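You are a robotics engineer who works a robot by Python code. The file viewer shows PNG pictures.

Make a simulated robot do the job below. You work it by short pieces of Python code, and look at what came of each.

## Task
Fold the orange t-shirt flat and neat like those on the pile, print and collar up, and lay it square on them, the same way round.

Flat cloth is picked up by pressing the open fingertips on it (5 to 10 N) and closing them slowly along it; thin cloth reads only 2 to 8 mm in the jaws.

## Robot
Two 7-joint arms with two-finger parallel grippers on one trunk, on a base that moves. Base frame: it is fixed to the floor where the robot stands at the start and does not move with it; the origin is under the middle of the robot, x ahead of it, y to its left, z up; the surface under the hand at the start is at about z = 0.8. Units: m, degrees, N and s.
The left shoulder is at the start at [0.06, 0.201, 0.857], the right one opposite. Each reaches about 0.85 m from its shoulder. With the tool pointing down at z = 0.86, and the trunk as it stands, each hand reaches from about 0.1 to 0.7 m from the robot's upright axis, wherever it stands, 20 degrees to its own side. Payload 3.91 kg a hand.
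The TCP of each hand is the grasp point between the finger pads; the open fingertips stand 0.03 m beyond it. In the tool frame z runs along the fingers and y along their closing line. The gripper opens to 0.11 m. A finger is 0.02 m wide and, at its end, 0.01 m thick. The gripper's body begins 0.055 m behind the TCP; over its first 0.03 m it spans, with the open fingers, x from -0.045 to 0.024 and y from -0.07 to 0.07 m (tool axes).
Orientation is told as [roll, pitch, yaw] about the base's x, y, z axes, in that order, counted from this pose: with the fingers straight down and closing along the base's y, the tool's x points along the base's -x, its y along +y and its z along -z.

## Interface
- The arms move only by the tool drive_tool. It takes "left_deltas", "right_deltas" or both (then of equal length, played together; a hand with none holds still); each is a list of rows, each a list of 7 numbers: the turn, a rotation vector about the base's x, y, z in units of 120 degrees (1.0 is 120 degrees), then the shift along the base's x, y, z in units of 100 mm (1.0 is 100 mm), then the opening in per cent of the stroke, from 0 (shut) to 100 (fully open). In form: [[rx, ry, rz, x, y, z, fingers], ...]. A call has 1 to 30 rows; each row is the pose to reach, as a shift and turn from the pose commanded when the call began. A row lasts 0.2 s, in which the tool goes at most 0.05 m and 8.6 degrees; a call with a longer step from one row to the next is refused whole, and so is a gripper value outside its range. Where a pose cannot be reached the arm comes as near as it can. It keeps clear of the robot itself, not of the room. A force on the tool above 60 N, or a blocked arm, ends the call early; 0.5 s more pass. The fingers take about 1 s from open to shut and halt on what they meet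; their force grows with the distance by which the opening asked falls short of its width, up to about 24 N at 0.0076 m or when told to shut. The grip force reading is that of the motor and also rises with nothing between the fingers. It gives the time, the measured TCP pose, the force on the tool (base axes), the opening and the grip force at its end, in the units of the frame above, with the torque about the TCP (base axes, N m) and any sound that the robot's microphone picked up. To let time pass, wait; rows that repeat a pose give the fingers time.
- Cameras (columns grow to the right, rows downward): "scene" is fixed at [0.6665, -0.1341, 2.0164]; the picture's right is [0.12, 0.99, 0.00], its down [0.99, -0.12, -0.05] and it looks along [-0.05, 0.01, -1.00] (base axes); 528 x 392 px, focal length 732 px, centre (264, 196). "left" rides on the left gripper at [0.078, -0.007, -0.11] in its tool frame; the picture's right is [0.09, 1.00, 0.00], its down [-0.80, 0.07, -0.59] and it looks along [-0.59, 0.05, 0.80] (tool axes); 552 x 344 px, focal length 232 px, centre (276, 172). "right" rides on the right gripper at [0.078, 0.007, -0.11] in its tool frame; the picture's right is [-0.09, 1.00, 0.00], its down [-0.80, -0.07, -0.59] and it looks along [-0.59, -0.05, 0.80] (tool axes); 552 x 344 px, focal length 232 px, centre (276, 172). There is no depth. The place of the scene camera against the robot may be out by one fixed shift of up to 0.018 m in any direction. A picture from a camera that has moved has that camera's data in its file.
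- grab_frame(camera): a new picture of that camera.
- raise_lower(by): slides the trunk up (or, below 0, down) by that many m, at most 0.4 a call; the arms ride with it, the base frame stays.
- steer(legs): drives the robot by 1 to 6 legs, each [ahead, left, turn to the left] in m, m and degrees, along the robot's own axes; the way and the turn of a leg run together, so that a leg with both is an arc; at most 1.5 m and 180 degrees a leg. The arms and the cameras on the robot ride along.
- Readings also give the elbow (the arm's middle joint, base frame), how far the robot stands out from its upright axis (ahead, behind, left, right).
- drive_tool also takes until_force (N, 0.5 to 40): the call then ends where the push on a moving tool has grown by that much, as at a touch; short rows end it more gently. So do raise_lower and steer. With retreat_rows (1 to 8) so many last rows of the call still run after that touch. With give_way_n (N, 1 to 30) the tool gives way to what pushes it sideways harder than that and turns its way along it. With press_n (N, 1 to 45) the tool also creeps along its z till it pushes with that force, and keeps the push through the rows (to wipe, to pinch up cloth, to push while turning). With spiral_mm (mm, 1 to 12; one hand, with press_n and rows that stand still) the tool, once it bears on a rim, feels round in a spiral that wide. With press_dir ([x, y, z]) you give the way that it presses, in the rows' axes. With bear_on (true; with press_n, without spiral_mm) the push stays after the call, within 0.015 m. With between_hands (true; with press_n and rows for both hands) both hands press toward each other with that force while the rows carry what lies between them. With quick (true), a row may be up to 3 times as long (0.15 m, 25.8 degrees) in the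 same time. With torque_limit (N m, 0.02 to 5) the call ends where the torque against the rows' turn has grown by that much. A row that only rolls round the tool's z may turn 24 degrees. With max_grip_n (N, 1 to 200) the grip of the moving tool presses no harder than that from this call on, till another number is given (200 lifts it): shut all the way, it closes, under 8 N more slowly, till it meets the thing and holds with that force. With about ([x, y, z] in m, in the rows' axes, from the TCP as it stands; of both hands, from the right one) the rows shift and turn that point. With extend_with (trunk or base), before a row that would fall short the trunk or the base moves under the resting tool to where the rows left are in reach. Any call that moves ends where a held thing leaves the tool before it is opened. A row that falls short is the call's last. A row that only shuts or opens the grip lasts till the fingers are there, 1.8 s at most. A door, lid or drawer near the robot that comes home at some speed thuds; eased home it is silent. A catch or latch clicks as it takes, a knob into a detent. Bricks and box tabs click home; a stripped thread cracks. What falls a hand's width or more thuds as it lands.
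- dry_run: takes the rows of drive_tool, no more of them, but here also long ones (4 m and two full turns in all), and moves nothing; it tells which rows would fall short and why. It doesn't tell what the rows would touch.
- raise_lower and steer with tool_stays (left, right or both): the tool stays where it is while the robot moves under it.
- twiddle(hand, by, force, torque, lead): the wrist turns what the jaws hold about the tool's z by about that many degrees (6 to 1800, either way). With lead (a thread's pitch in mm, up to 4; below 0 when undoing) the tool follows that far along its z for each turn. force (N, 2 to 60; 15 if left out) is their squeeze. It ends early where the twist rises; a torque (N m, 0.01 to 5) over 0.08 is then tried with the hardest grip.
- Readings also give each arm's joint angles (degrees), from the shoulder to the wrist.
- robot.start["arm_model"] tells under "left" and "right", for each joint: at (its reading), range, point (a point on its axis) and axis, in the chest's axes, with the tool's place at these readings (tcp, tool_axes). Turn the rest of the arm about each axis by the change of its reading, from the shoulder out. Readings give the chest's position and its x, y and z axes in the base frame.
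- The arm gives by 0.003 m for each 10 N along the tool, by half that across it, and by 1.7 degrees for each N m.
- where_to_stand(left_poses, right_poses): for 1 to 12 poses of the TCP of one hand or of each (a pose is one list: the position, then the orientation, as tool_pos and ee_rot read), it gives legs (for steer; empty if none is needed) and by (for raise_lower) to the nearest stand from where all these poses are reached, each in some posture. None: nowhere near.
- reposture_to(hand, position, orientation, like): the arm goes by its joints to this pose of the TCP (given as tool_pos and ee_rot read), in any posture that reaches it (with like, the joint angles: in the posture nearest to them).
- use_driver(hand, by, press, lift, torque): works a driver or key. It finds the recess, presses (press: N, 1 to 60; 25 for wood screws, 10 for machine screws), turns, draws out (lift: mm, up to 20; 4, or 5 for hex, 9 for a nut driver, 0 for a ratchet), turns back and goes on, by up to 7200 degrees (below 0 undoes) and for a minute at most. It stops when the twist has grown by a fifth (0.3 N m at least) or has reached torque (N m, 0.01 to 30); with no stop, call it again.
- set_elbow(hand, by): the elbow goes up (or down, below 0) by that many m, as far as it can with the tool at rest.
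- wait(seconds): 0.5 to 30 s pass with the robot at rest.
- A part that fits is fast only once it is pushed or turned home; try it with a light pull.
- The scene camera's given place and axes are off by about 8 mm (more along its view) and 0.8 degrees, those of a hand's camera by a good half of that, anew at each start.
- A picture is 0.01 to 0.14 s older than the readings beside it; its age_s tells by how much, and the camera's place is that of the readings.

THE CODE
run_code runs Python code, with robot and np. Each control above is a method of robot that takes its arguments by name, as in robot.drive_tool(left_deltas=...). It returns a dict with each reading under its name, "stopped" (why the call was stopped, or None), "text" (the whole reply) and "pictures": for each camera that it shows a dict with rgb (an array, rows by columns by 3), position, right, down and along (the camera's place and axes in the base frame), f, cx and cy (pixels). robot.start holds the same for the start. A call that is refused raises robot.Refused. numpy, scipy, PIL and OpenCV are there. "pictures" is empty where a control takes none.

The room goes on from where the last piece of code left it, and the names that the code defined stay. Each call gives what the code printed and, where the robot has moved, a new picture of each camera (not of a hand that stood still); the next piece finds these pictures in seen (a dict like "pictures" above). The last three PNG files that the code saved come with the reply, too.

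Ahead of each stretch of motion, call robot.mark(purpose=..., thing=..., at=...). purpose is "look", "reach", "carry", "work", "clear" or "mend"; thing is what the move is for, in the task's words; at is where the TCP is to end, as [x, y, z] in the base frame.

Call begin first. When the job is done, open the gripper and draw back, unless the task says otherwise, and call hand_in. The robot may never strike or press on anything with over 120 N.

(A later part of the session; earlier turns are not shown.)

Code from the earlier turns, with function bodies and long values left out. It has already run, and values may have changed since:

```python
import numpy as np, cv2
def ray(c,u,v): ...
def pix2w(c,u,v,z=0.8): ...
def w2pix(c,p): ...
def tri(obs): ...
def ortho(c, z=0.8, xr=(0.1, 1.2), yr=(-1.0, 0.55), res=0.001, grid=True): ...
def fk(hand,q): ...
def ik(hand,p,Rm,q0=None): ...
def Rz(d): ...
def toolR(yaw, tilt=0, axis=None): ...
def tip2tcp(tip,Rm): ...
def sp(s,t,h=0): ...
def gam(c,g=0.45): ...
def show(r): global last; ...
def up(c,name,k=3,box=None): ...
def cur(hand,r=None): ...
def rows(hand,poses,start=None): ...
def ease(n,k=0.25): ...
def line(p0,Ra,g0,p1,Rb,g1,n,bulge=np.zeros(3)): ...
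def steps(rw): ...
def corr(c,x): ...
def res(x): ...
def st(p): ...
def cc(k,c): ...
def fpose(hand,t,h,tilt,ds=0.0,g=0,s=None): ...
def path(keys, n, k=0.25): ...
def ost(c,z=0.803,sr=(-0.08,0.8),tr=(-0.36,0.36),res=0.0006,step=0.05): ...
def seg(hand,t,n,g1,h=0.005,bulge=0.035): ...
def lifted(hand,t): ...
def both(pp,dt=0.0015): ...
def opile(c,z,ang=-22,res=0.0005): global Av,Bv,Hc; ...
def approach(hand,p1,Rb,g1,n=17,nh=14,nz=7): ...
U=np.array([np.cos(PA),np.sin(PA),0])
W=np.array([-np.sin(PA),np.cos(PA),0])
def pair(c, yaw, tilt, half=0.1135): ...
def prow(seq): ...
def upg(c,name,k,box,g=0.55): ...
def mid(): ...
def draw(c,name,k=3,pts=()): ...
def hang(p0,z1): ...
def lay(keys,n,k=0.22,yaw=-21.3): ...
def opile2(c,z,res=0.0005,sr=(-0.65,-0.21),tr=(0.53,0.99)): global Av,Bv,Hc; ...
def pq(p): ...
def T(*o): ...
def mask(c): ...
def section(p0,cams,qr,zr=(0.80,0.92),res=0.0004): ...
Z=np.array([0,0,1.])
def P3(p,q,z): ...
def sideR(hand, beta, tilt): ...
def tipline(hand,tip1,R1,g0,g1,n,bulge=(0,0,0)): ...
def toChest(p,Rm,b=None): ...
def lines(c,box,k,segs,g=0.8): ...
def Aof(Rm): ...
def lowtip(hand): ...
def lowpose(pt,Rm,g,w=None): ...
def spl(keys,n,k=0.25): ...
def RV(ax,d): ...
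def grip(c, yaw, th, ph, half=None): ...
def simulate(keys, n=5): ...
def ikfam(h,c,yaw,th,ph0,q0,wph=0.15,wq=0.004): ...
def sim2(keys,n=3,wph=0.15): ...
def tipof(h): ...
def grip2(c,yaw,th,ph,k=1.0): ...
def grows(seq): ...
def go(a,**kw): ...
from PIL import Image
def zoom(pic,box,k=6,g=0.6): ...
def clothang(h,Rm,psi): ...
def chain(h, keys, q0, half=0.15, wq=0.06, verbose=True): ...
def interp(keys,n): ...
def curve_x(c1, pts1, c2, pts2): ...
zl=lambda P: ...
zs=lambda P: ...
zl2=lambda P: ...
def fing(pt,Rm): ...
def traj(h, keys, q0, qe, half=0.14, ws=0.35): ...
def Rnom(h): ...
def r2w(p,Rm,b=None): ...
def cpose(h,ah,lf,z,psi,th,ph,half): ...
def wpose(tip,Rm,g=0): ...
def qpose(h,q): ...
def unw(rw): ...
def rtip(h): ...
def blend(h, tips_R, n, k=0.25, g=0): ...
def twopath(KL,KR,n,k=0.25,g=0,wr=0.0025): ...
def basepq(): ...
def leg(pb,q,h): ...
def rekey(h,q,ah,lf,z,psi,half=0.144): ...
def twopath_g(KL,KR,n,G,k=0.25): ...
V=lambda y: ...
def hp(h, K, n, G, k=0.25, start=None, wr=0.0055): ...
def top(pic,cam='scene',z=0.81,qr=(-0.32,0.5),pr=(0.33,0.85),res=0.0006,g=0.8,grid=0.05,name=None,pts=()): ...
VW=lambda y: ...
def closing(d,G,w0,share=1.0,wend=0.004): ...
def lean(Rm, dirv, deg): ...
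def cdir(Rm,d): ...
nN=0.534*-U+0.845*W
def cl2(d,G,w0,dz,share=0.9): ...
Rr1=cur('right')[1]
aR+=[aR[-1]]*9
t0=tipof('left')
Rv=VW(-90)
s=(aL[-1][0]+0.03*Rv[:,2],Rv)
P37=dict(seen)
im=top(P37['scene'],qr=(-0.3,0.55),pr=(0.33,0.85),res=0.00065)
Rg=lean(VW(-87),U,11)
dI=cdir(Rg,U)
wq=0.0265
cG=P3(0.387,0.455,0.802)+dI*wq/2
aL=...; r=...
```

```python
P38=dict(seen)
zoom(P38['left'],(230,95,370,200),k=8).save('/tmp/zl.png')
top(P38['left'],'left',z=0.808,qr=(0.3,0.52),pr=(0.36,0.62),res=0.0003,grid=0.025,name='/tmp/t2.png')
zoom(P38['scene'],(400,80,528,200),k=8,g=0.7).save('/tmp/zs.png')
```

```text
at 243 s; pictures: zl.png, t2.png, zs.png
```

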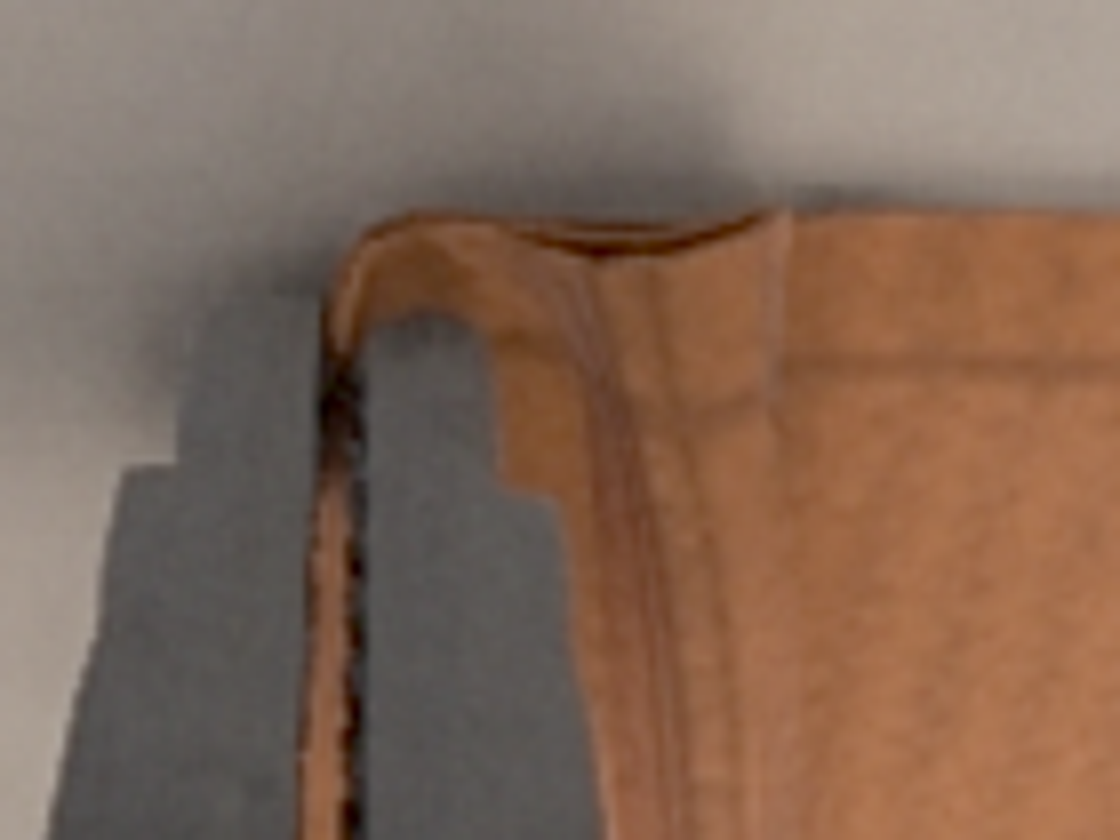

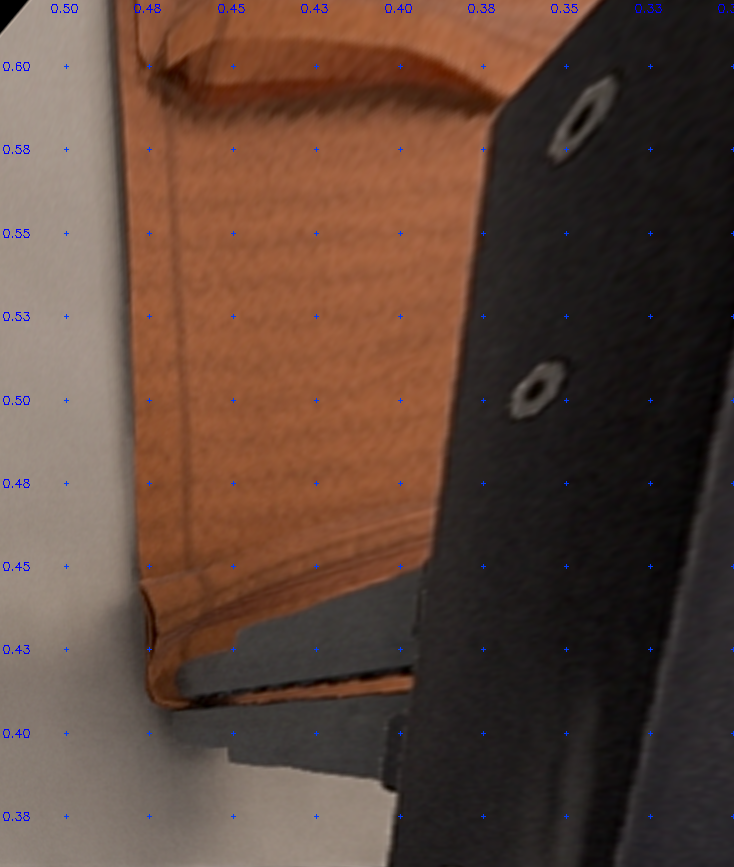

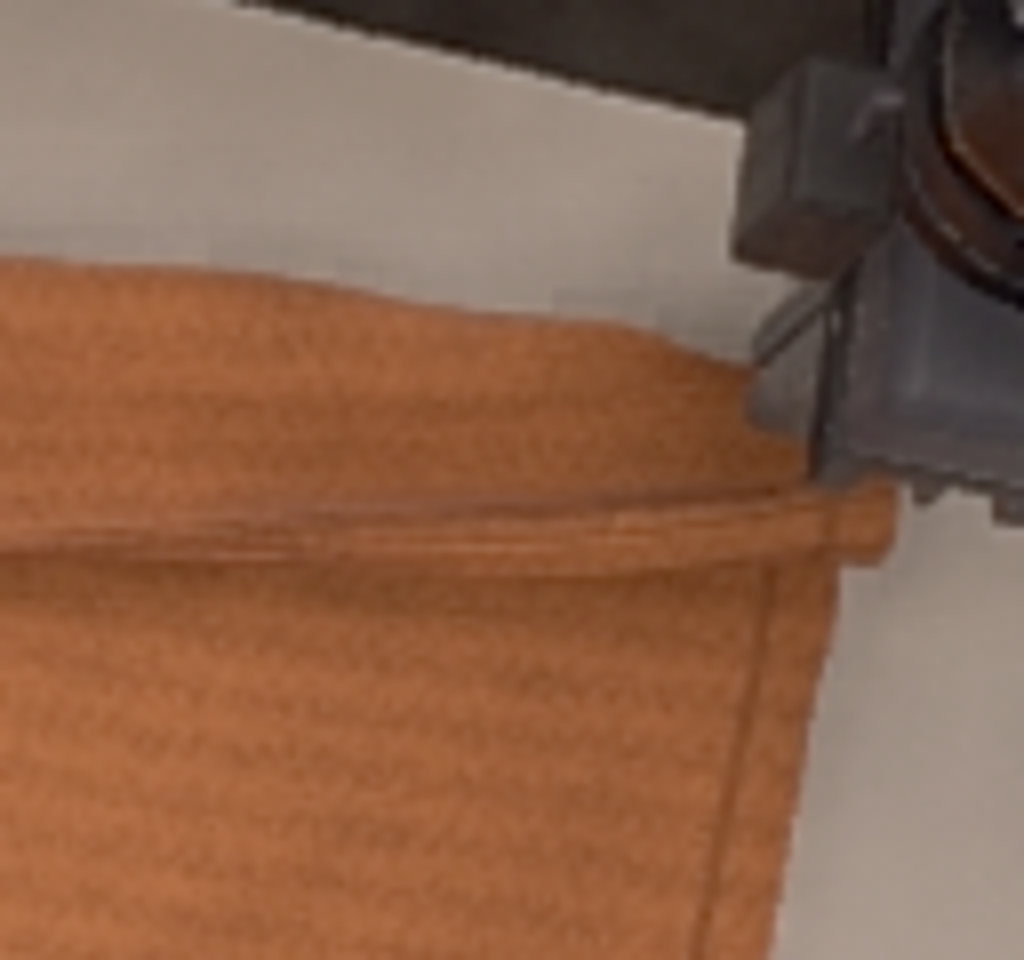

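```python
aL=hp('left',[(P3(0.432,0.456,0.838),lean(VW(-88),U,16)),(P3(0.475,0.457,0.842),lean(VW(-90),U,20))],10,0,0.3)
robot.mark(purpose='mend',thing='orange t-shirt: fold the near side in',at=[float(x) for x in P3(0.475,0.457,0.837)])
r=robot.drive_tool(left_deltas=rows('left',aL));show(r)
```

```text
stopped: None t 245.5
left [0.5993, 0.2553, 0.8692] [20.1, -0.1, -111.6] F [-0.4, 0.0, 0.1] w 0.0026 g 5.3 q [37.9, 34.7, 2.7, 143.1, 10.6, -26.0, -140.8]
right [0.5607, -0.2705, 0.8564] [21.9, -1.4, 14.5] F [-0.1, 0.5, 0.3] w 0.0036 g 17.8 q [-25.6, 73.8, -60.4, 93.7, -117.9, -65.9, 91.9]
base [0.2111, 0.0795, -20.9] chest [0.2145, 0.0822, 1.1347]
at 246 s; pictures: scene, left
```

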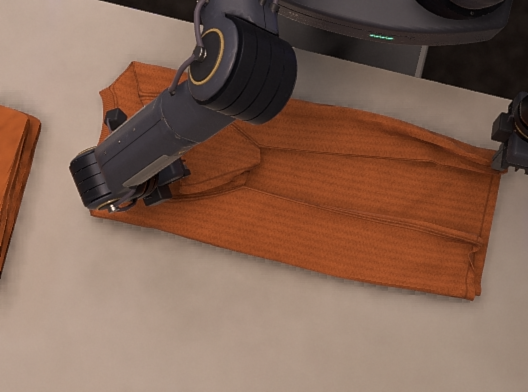

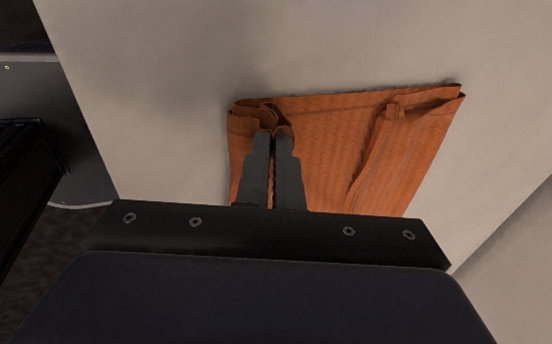

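```python
P39=dict(seen)
zoom(P39['left'],(205,80,345,185),k=8).save('/tmp/zl.png')
zoom(P39['scene'],(330,80,528,220),k=6,g=0.7).save('/tmp/zs.png')
top(P39['scene'],qr=(0.05,0.55),pr=(0.36,0.76),res=0.0005,name='/tmp/t.png');
```

```text
at 246 s; pictures: zl.png, zs.png, t.png
```

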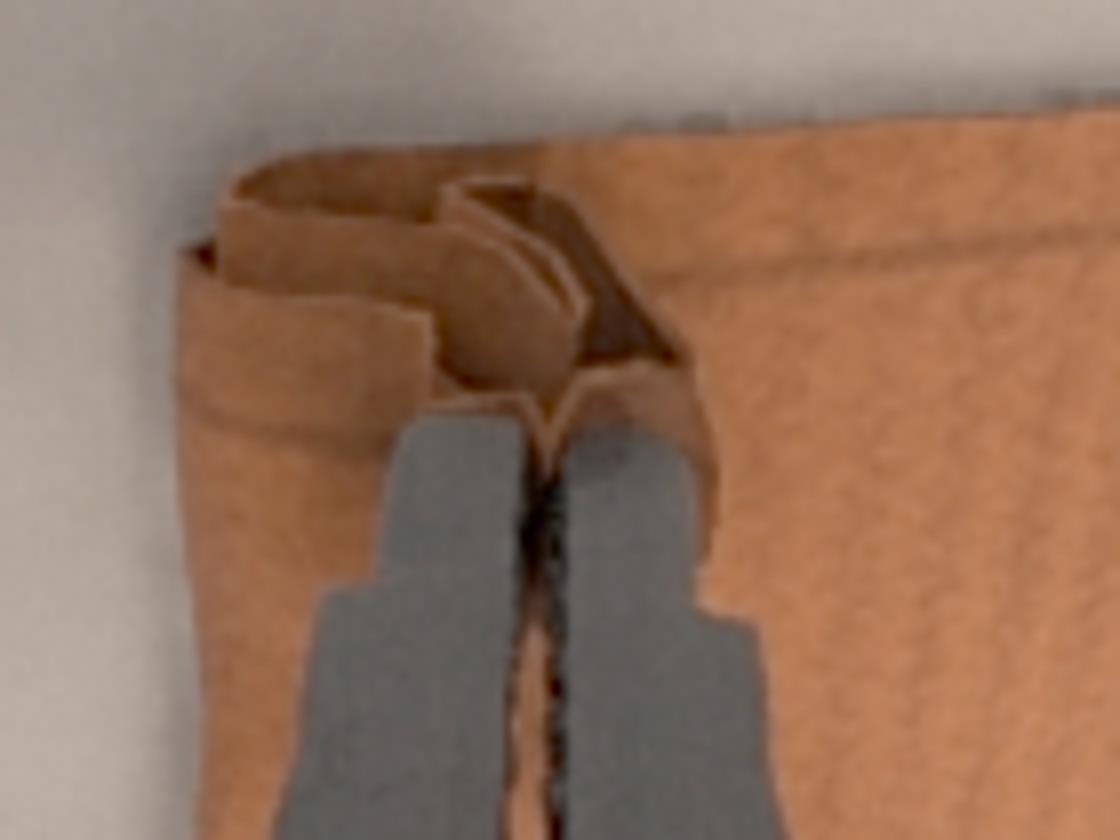

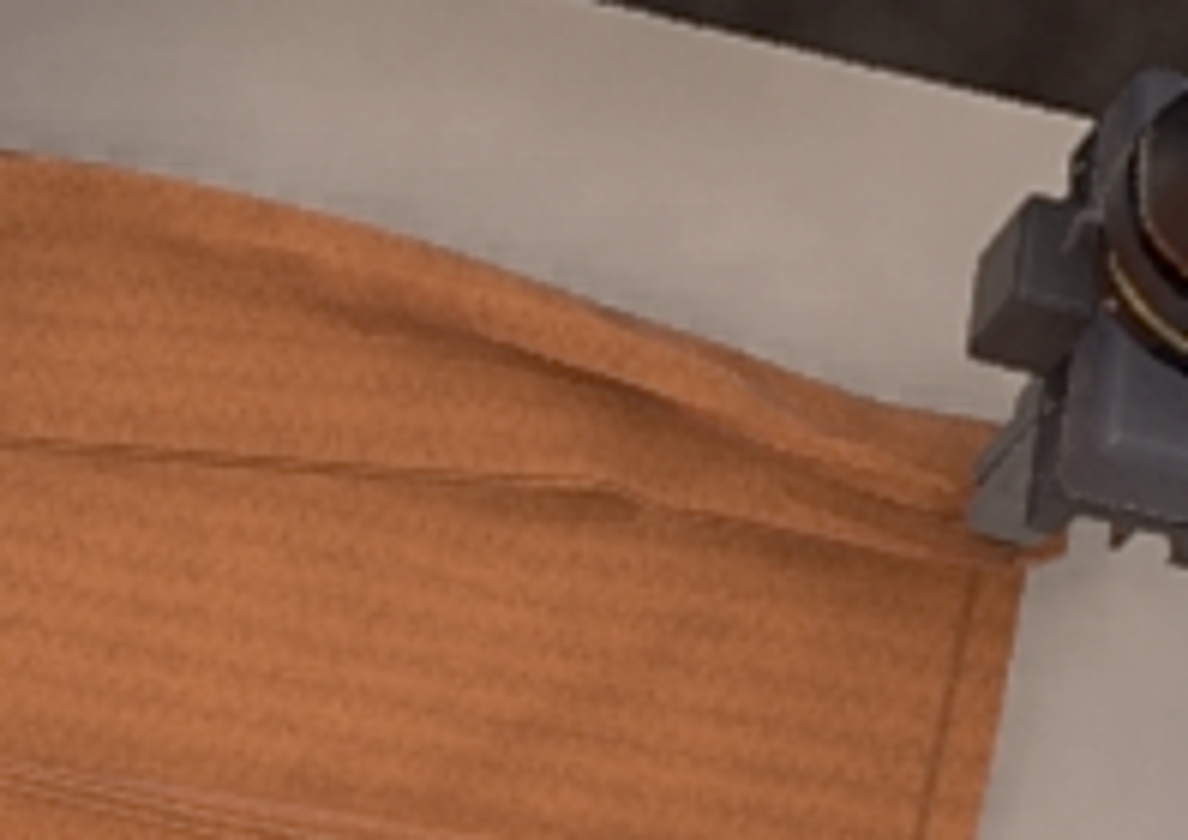

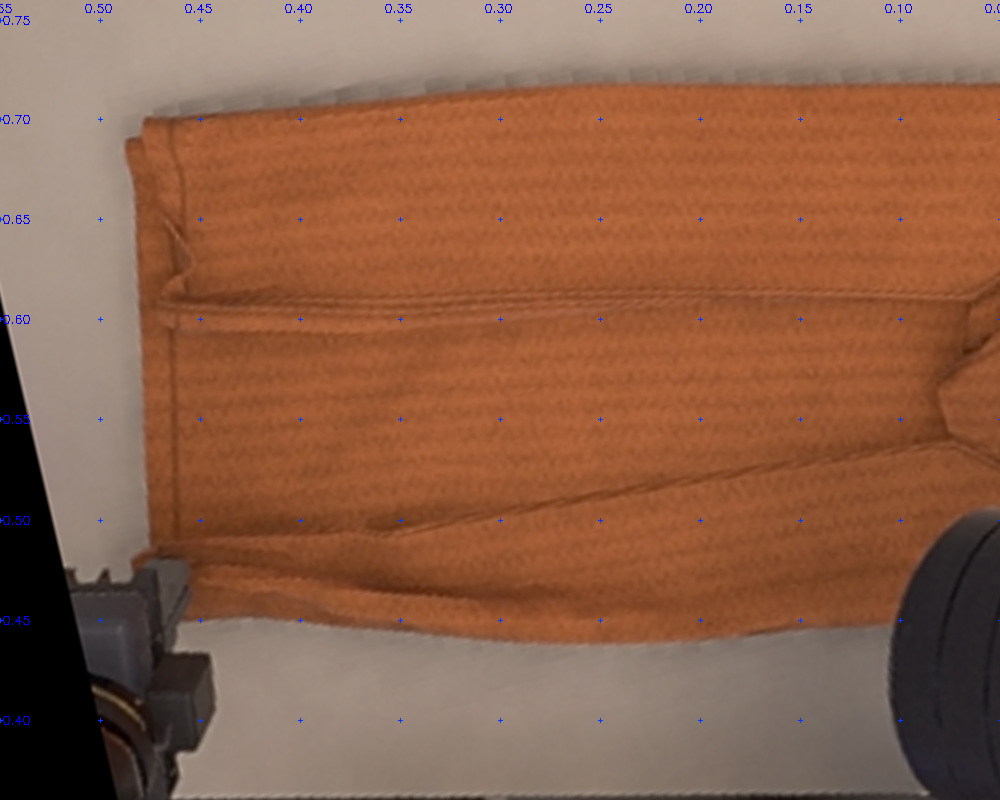

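```python
Rq=lean(VW(-90),U,20)
aL=hp('left',[(P3(0.495,0.457,0.875),Rq),(P3(0.528,0.457,0.878),Rq),(P3(0.524,0.457,0.861),Rq),(P3(0.492,0.457,0.831),lean(VW(-90),U,14)),(P3(0.468,0.457,0.812),lean(VW(-90),U,5))],22,0,0.2)
r=robot.drive_tool(left_deltas=rows('left',aL));show(r)
```

```text
stopped: None t 250.3
left [0.6009, 0.2546, 0.8428] [5.1, 0.2, -111.5] F [0.1, -0.2, 0.8] w 0.0026 g 4.0 q [13.3, 41.1, -17.6, 133.7, 31.1, -8.4, -148.1]
right [0.5606, -0.2707, 0.8564] [21.9, -1.4, 14.5] F [0.0, 0.2, 0.1] w 0.0036 g 17.7 q [-25.5, 73.9, -60.4, 93.7, -117.9, -65.8, 91.8]
base [0.2111, 0.0795, -20.9] chest [0.2146, 0.0821, 1.1357]
at 250 s; pictures: scene, left
```

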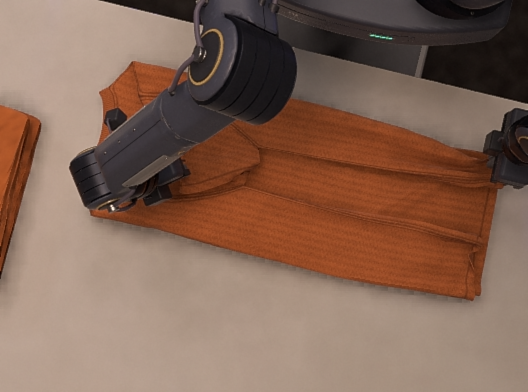

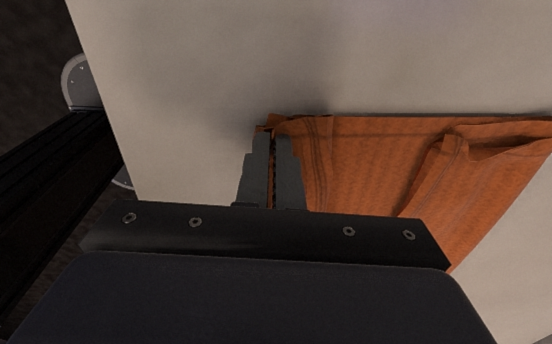

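```python
P40=dict(seen)
zoom(P40['left'],(225,85,365,190),k=8).save('/tmp/zl.png')
top(P40['scene'],qr=(0.05,0.55),pr=(0.36,0.76),res=0.0005,name='/tmp/t.png');
```

```text
at 250 s; pictures: zl.png, t.png
```

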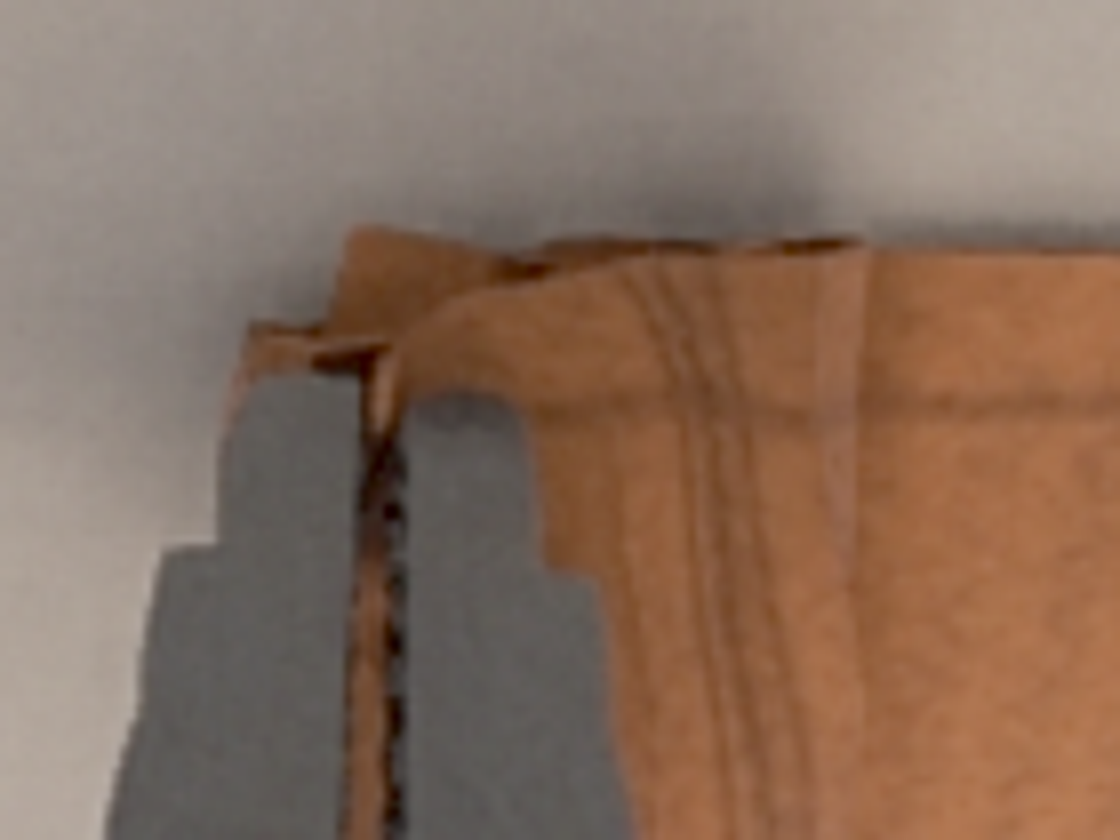

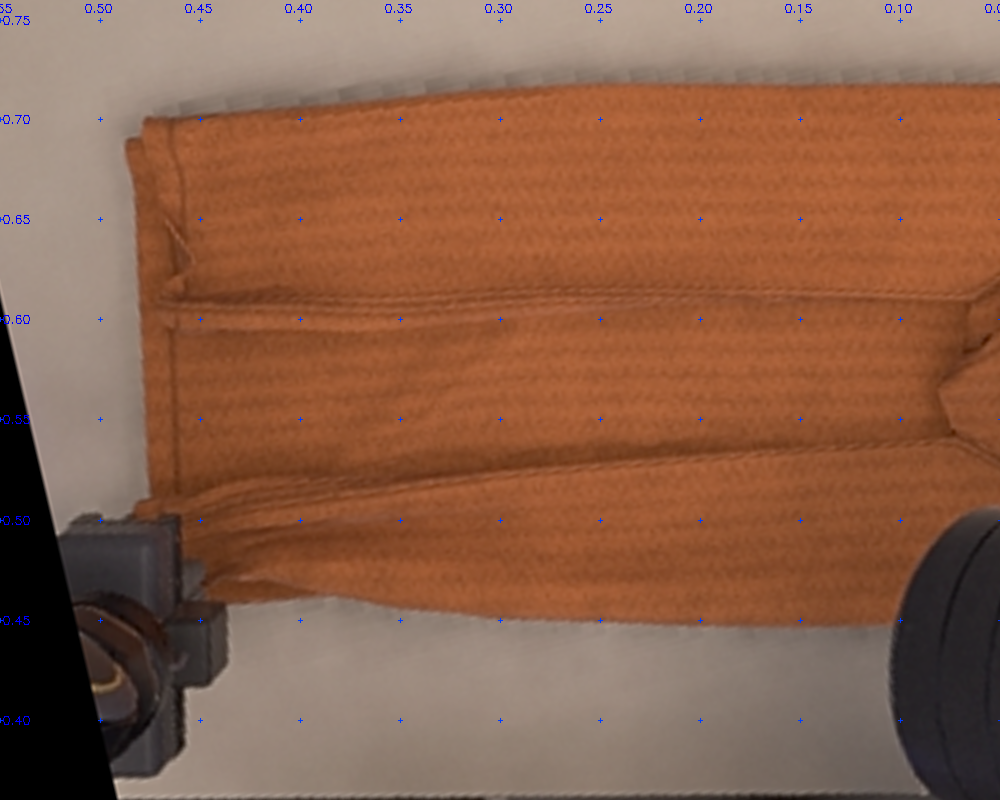

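```python
Rl1=cur('left')[1];Rr1=cur('right')[1];t0=tipof('left');t0[2]=0.8095
aL=[(tip2tcp(t0,Rl1),Rl1,0)]
for g in(10,17,24,31,38,44,44):
    sh=(g*0.0011-0.003)/2;aL.append((tip2tcp(t0-U*sh-0.05*sh*Z,Rl1),Rl1,g))
s=(aL[-1][0]+0.03*Rl1[:,2],Rl1)
aL+=hp('left',[(s[0]+0.03*Z-0.004*U,Rl1),(P3(0.50,0.47,0.93),VW(-75))],12,[44,44,44],0.3,start=s)
p=cur('right')[0]
aR=[(p,Rr1,0),(p+0.001*Z,Rr1,14),(p+0.003*Z,Rr1,28),(p+0.004*Z-0.003*Rr1[:,2],Rr1,28)]
s=(aR[-1][0]+0.03*Rr1[:,2],Rr1)
aR+=hp('right',[(s[0]-0.03*nN+0.012*Z,Rr1),(s[0]-0.05*nN+0.05*Z,Rr1),(P3(0.64,-0.12,0.95),lean(VW(50),nN,10))],16,[28,28,32,40],0.3,start=s)
robot.mark(purpose='clear',thing='orange t-shirt',at=[float(x) for x in aR[-1][0]])
r=go(dict(left_deltas=rows('left',aL),right_deltas=rows('right',aR)))
if r and r['stopped'] is None:
    pw=tip2tcp(P3(0.58,-0.27,0.98),VW(100))
    robot.mark(purpose='clear',thing='orange t-shirt',at=[float(x) for x in pw])
    r=robot.reposture_to(hand='right',position=[float(x) for x in pw],orientation=[0,0,78.5],like=[35,35,10,100,-30,45,-100]);show(r)
```

```text
((np.float64(0.0167), np.float64(3.15)), (np.float64(0.0189), np.float64(3.31))) every row is in reach
stopped: None t 254.8
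left [0.6371, 0.2538, 0.9595] [0.0, 0.0, -96.3] F [0.1, -0.5, 0.2] w 0.0487 g 0.1 q [-35.0, 36.6, -67.6, 126.0, 30.0, 32.1, -125.1]
right [0.5527, -0.351, 0.9797] [9.8, -2.8, 27.8] F [-0.1, 0.2, -0.3] w 0.0425 g 0.1 q [-31.3, 60.3, -73.6, 93.1, -132.0, -68.7, 82.4]
base [0.2111, 0.0795, -20.9] chest [0.2144, 0.0817, 1.1348]
stopped: None t 259.7
left [0.6366, 0.2528, 0.9599] [0.0, 0.0, -96.4] F [0.0, -0.3, 0.2] w 0.0487 g 0.2 q [-34.9, 36.7, -67.5, 126.0, 30.0, 32.1, -125.1]
right [0.4401, -0.4638, 1.0099] [-0.2, -0.1, 78.4] F [0.1, -0.1, 0.1] w 0.0425 g 0.0 q [42.2, 22.6, 18.2, 99.3, -31.1, 53.9, -107.9]
base [0.2111, 0.0795, -20.9] chest [0.2136, 0.081, 1.1353]
at 260 s; pictures: scene, right, left
```

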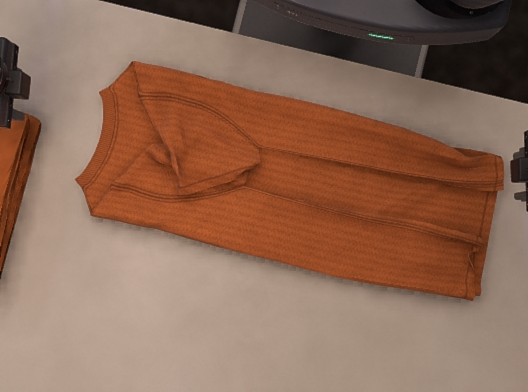

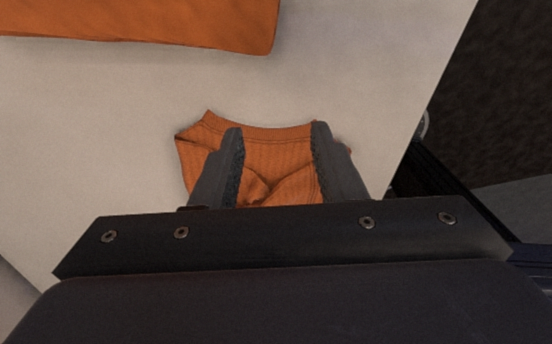

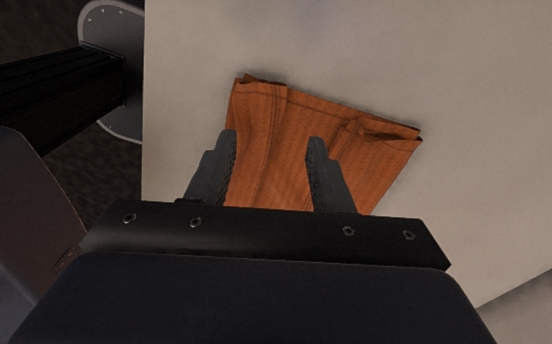

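```python
P41=dict(seen)
im=top(P41['scene'],qr=(-0.3,0.55),pr=(0.38,0.8),res=0.00065)
Image.fromarray(im).save('/tmp/t.png')
zoom(P41['scene'],(60,45,300,260),k=5,g=0.8).save('/tmp/zs.png')
zoom(P41['left'],(210,55,440,215),k=5).save('/tmp/zl.png')
```

```text
at 260 s; pictures: t.png, zs.png, zl.png
```

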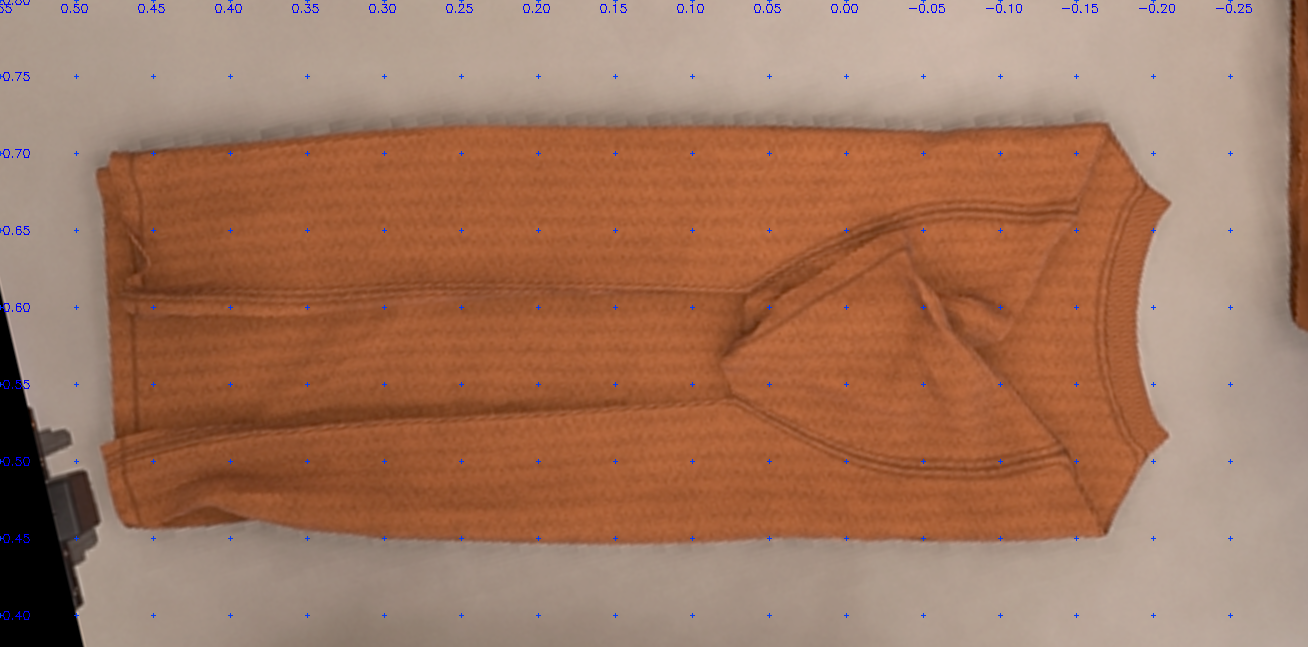

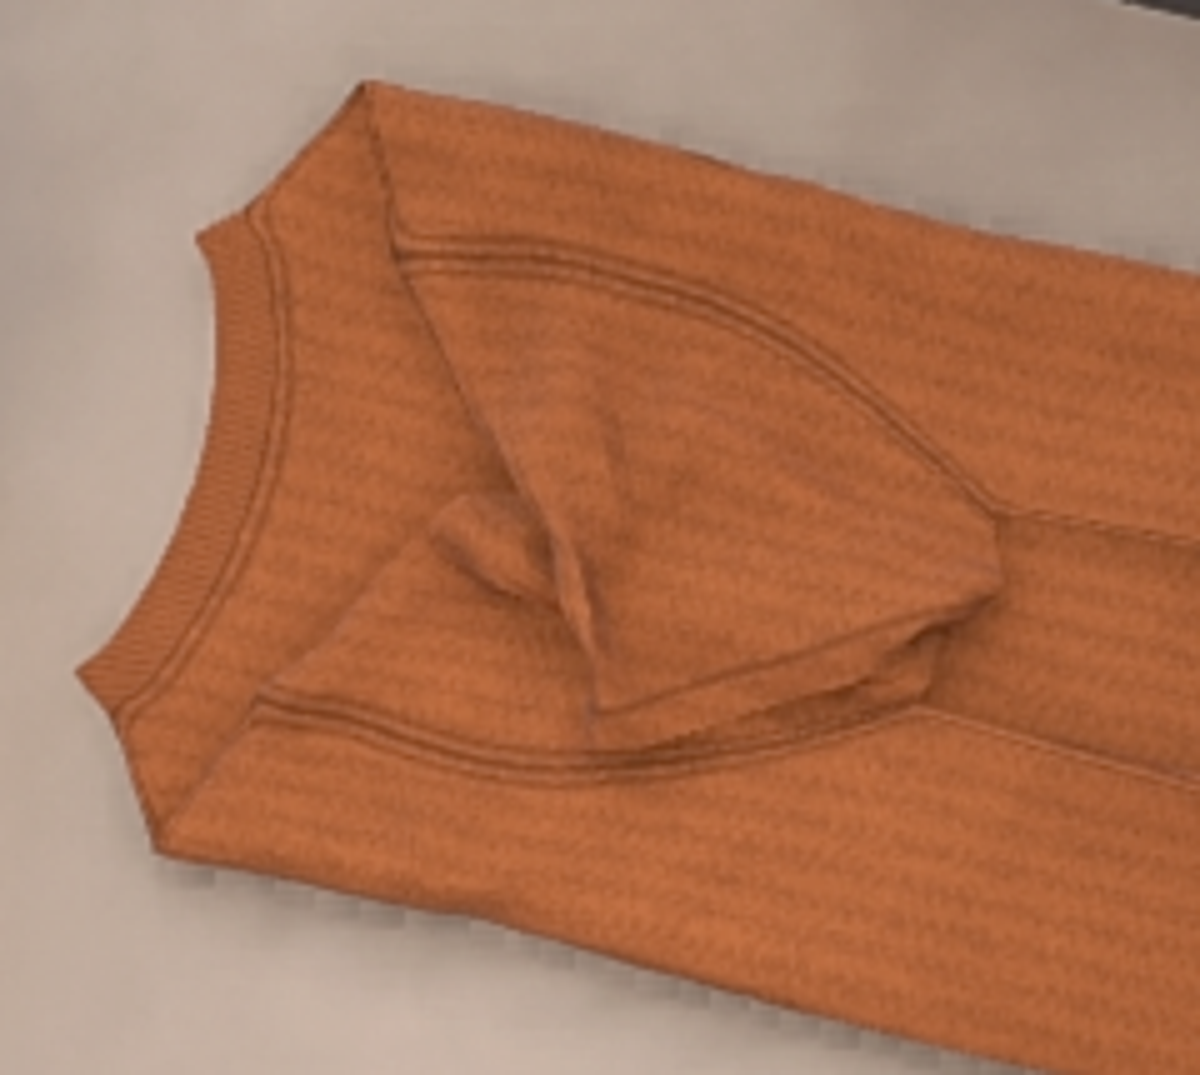

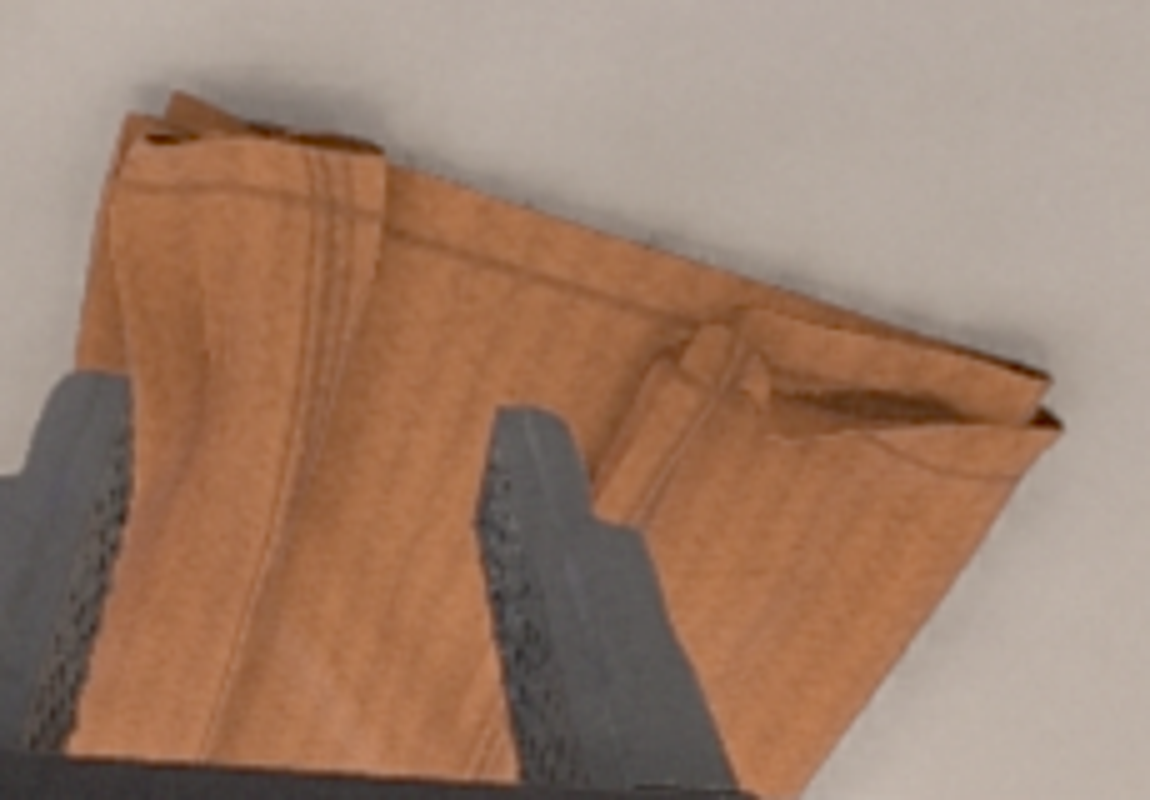

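```python
RlH=lean(VW(0),-W,5);RrH=lean(VW(180),-W,5)
print('outer lower',cdir(RlH,W)[2],cdir(RrH,W)[2])
cL=P3(0.487,0.463,0.812);cR=P3(0.667,0.468,0.812)
robot.mark(purpose='reach',thing='orange t-shirt: hem corners',at=[float(x) for x in tip2tcp(cR,RrH)])
r=robot.steer(legs=[leg(0.15,0.005,55)]);show(r);print(basepq())
aL=hp('left',[(P3(0.40,0.475,0.93),VW(-5)),(cL+0.04*Z,RlH)],18,[44,42,41],0.25)
aR=hp('right',[(P3(0.69,0.36,0.93),VW(174)),(cR+0.04*Z,RrH)],18,[40,41,41],0.25)
r=go(dict(left_deltas=rows('left',aL),right_deltas=rows('right',aR)))
```

```text
outer lower -0.08715574274765818 -0.0871557427476582
stopped: None t 262.6
left [0.2493, 0.3979, 0.9599] [0.0, 0.0, -41.9] F [0.5, -0.1, 0.0] w 0.0487 g 0.1 q [-34.9, 36.7, -67.4, 126.0, 30.1, 32.1, -125.1]
right [0.719, -0.1775, 1.0098] [-0.2, -0.1, 132.9] F [-0.2, 0.2, 0.1] w 0.0425 g 0.0 q [42.1, 22.7, 18.2, 99.2, -31.1, 54.0, -107.8]
base [0.1383, -0.0473, 33.6] chest [0.1436, -0.0464, 1.1353]
(np.float64(0.14601225767597326), np.float64(0.006678368690420558), 55.1)
((np.float64(0.0343), np.float64(1.81)), (np.float64(0.0305), np.float64(2.35))) every row is in reach
stopped: None t 267.3
left [0.6233, 0.2555, 0.8815] [-4.9, 0.1, -21.6] F [0.3, 0.0, 0.3] w 0.0456 g 0.1 q [-42.6, 85.0, -54.7, 60.9, 46.7, 64.5, -56.5]
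right [0.7933, 0.1934, 0.8816] [5.1, -0.2, 158.6] F [-0.1, 0.2, 0.0] w 0.0456 g 0.0 q [1.0, 83.5, 18.8, 26.9, -42.1, 79.6, -110.9]
base [0.1383, -0.0473, 33.6] chest [0.145, -0.0456, 1.1352]
at 267 s; pictures: scene, right, left
```

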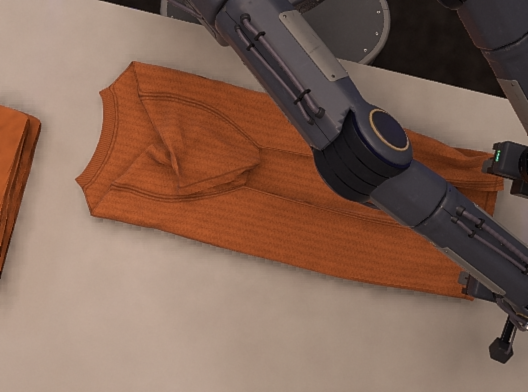

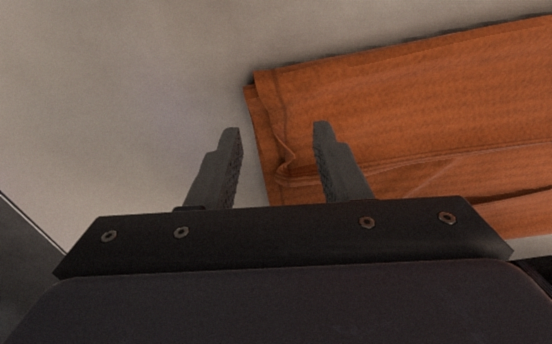

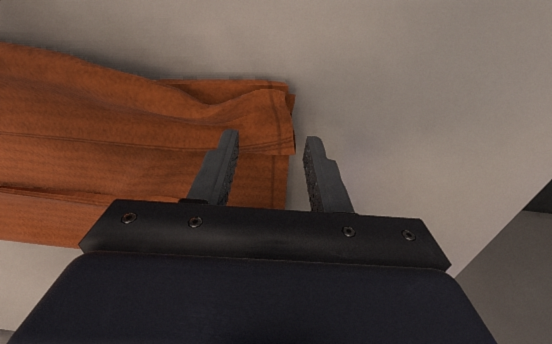

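```python
P42=dict(seen)
i1=top(P42['right'],'right',z=0.808,qr=(0.38,0.52),pr=(0.58,0.74),res=0.0003,grid=0.02,pts=[(0.67,0.466-0.0228),(0.67,0.466+0.0228)])
i2=top(P42['left'],'left',z=0.808,qr=(0.38,0.52),pr=(0.41,0.57),res=0.0003,grid=0.02,pts=[(0.487,0.461-0.0228),(0.487,0.461+0.0228)])
Image.fromarray(np.hstack([i1[:533],i2[:533]])).save('/tmp/t.png')
cL=P3(0.487,0.461,0.8105);cR=P3(0.67,0.466,0.8105)
print(robot.dry_run(left_deltas=rows('left',[(tip2tcp(cL-0.012*Z,RlH),RlH,41)]),right_deltas=rows('right',[(tip2tcp(cR-0.012*Z,RrH),RrH,41)]))['text'])
```

```text
every row is in reach
at 267 s; pictures: scene, t.png
```

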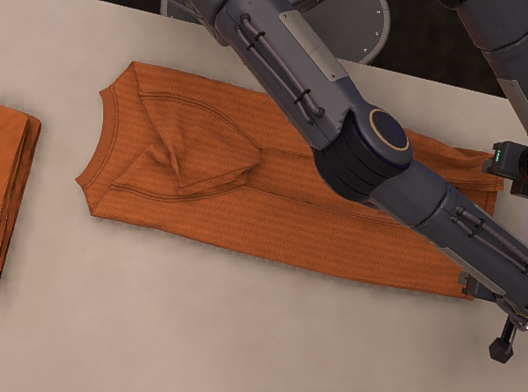

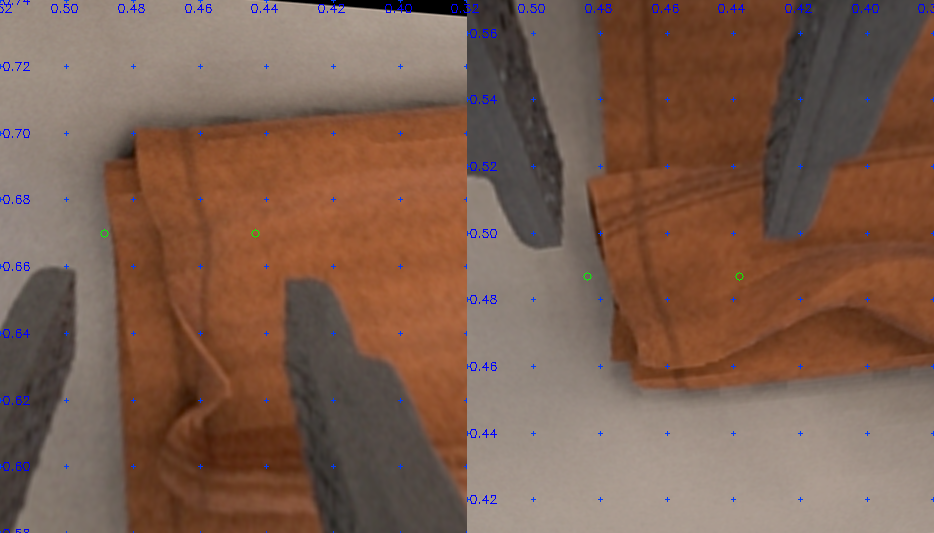

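```python
cL=P3(0.494,0.462,0.8115);cR=P3(0.672,0.468,0.8115)
robot.mark(purpose='reach',thing='orange t-shirt: hem corners',at=[float(x) for x in tip2tcp(cR,RrH)])
r=go(dict(left_deltas=rows('left',hp('left',[(cL,RlH)],5,41,0.3)),right_deltas=rows('right',hp('right',[(cR,RrH)],5,41,0.3))))
G=[37,33,29,25,21,17,17,0,0,0]
if r and r['stopped'] is None:
    rw=[[0,0,0,0,0,0,41]]*6+closing(-W,G,0.0456,0.6,0.006)
    r=robot.drive_tool(left_deltas=rw,right_deltas=rw,press_n=7);show(r)
    robot.mark(purpose='work',thing='orange t-shirt: fold the hem up to the shoulders',at=[float(x) for x in P3(0.677,-0.155,0.86)])
    r=go(dict(left_deltas=rows('left',hp('left',[(tipof('left')+0.05*Z-0.012*W,RlH)],6,0,0.3)),right_deltas=rows('right',hp('right',[(tipof('right')+0.05*Z-0.012*W+0.002*U,RrH)],6,0,0.3))))
```

```text
((np.float64(0.0104), np.float64(0.04)), (np.float64(0.0103), np.float64(0.06))) every row is in reach
stopped: None t 269.5
left [0.6299, 0.2509, 0.8411] [-4.9, 0.1, -21.6] F [0.3, -0.1, 0.2] w 0.0456 g 0.1 q [-40.2, 89.6, -52.7, 57.2, 47.0, 61.9, -55.1]
right [0.7976, 0.1915, 0.8421] [5.0, 0.2, 158.6] F [0.1, 0.0, 0.2] w 0.0456 g 0.1 q [1.7, 88.7, 18.0, 22.4, -42.4, 77.5, -112.5]
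base [0.1383, -0.0473, 33.6] chest [0.145, -0.0456, 1.1352]
stopped: None t 273.6
left [0.6259, 0.2401, 0.8357] [-5.1, 0.0, -21.6] F [1.0, 0.8, 7.8] w 0.0038 g 24.0 q [-41.1, 89.7, -51.6, 58.7, 47.1, 60.6, -54.8]
right [0.792, 0.1801, 0.8332] [4.7, 0.3, 158.5] F [0.0, 2.0, 7.8] w 0.0043 g 24.2 q [3.6, 85.8, 17.4, 30.3, -42.7, 73.1, -110.0]
base [0.1383, -0.0473, 33.6] chest [0.1441, -0.046, 1.1353]
((np.float64(0.011), np.float64(0.03)), (np.float64(0.011), np.float64(0.09))) every row is in reach
stopped: None t 275.8
left [0.6208, 0.2279, 0.8825] [-5.1, 0.1, -21.6] F [0.7, -0.2, 0.1] w 0.0036 g 23.9 q [-45.2, 84.0, -51.9, 63.4, 44.9, 62.7, -53.9]
right [0.7904, 0.1667, 0.8794] [4.9, -0.3, 158.5] F [-0.4, 0.1, -0.4] w 0.0041 g 23.6 q [4.2, 77.8, 17.6, 38.5, -41.7, 74.3, -108.8]
base [0.1383, -0.0473, 33.6] chest [0.145, -0.0458, 1.1352]
at 276 s; pictures: scene, right, left
```

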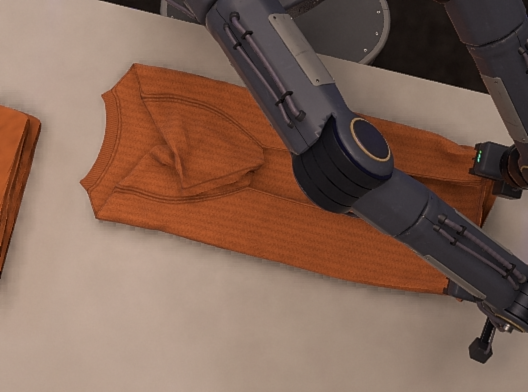

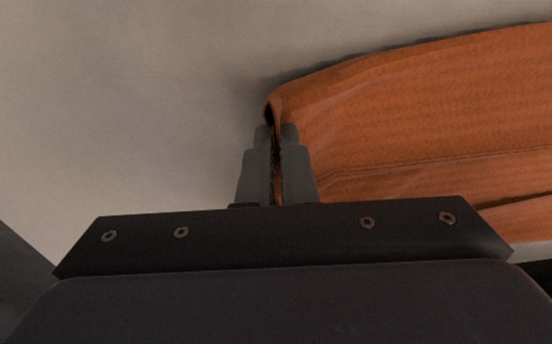

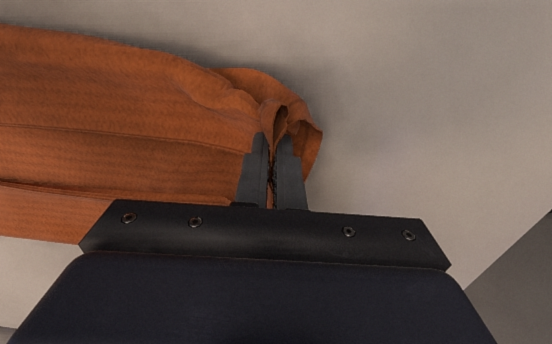

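```python
P43=dict(seen)
zoom(P43['left'],(190,50,350,190),k=7).save('/tmp/zl.png')
zoom(P43['right'],(210,60,370,200),k=7).save('/tmp/zr.png')
zoom(P43['scene'],(380,110,528,320),k=5,g=0.7).save('/tmp/zs.png')
```

```text
at 276 s; pictures: zl.png, zr.png, zs.png
```

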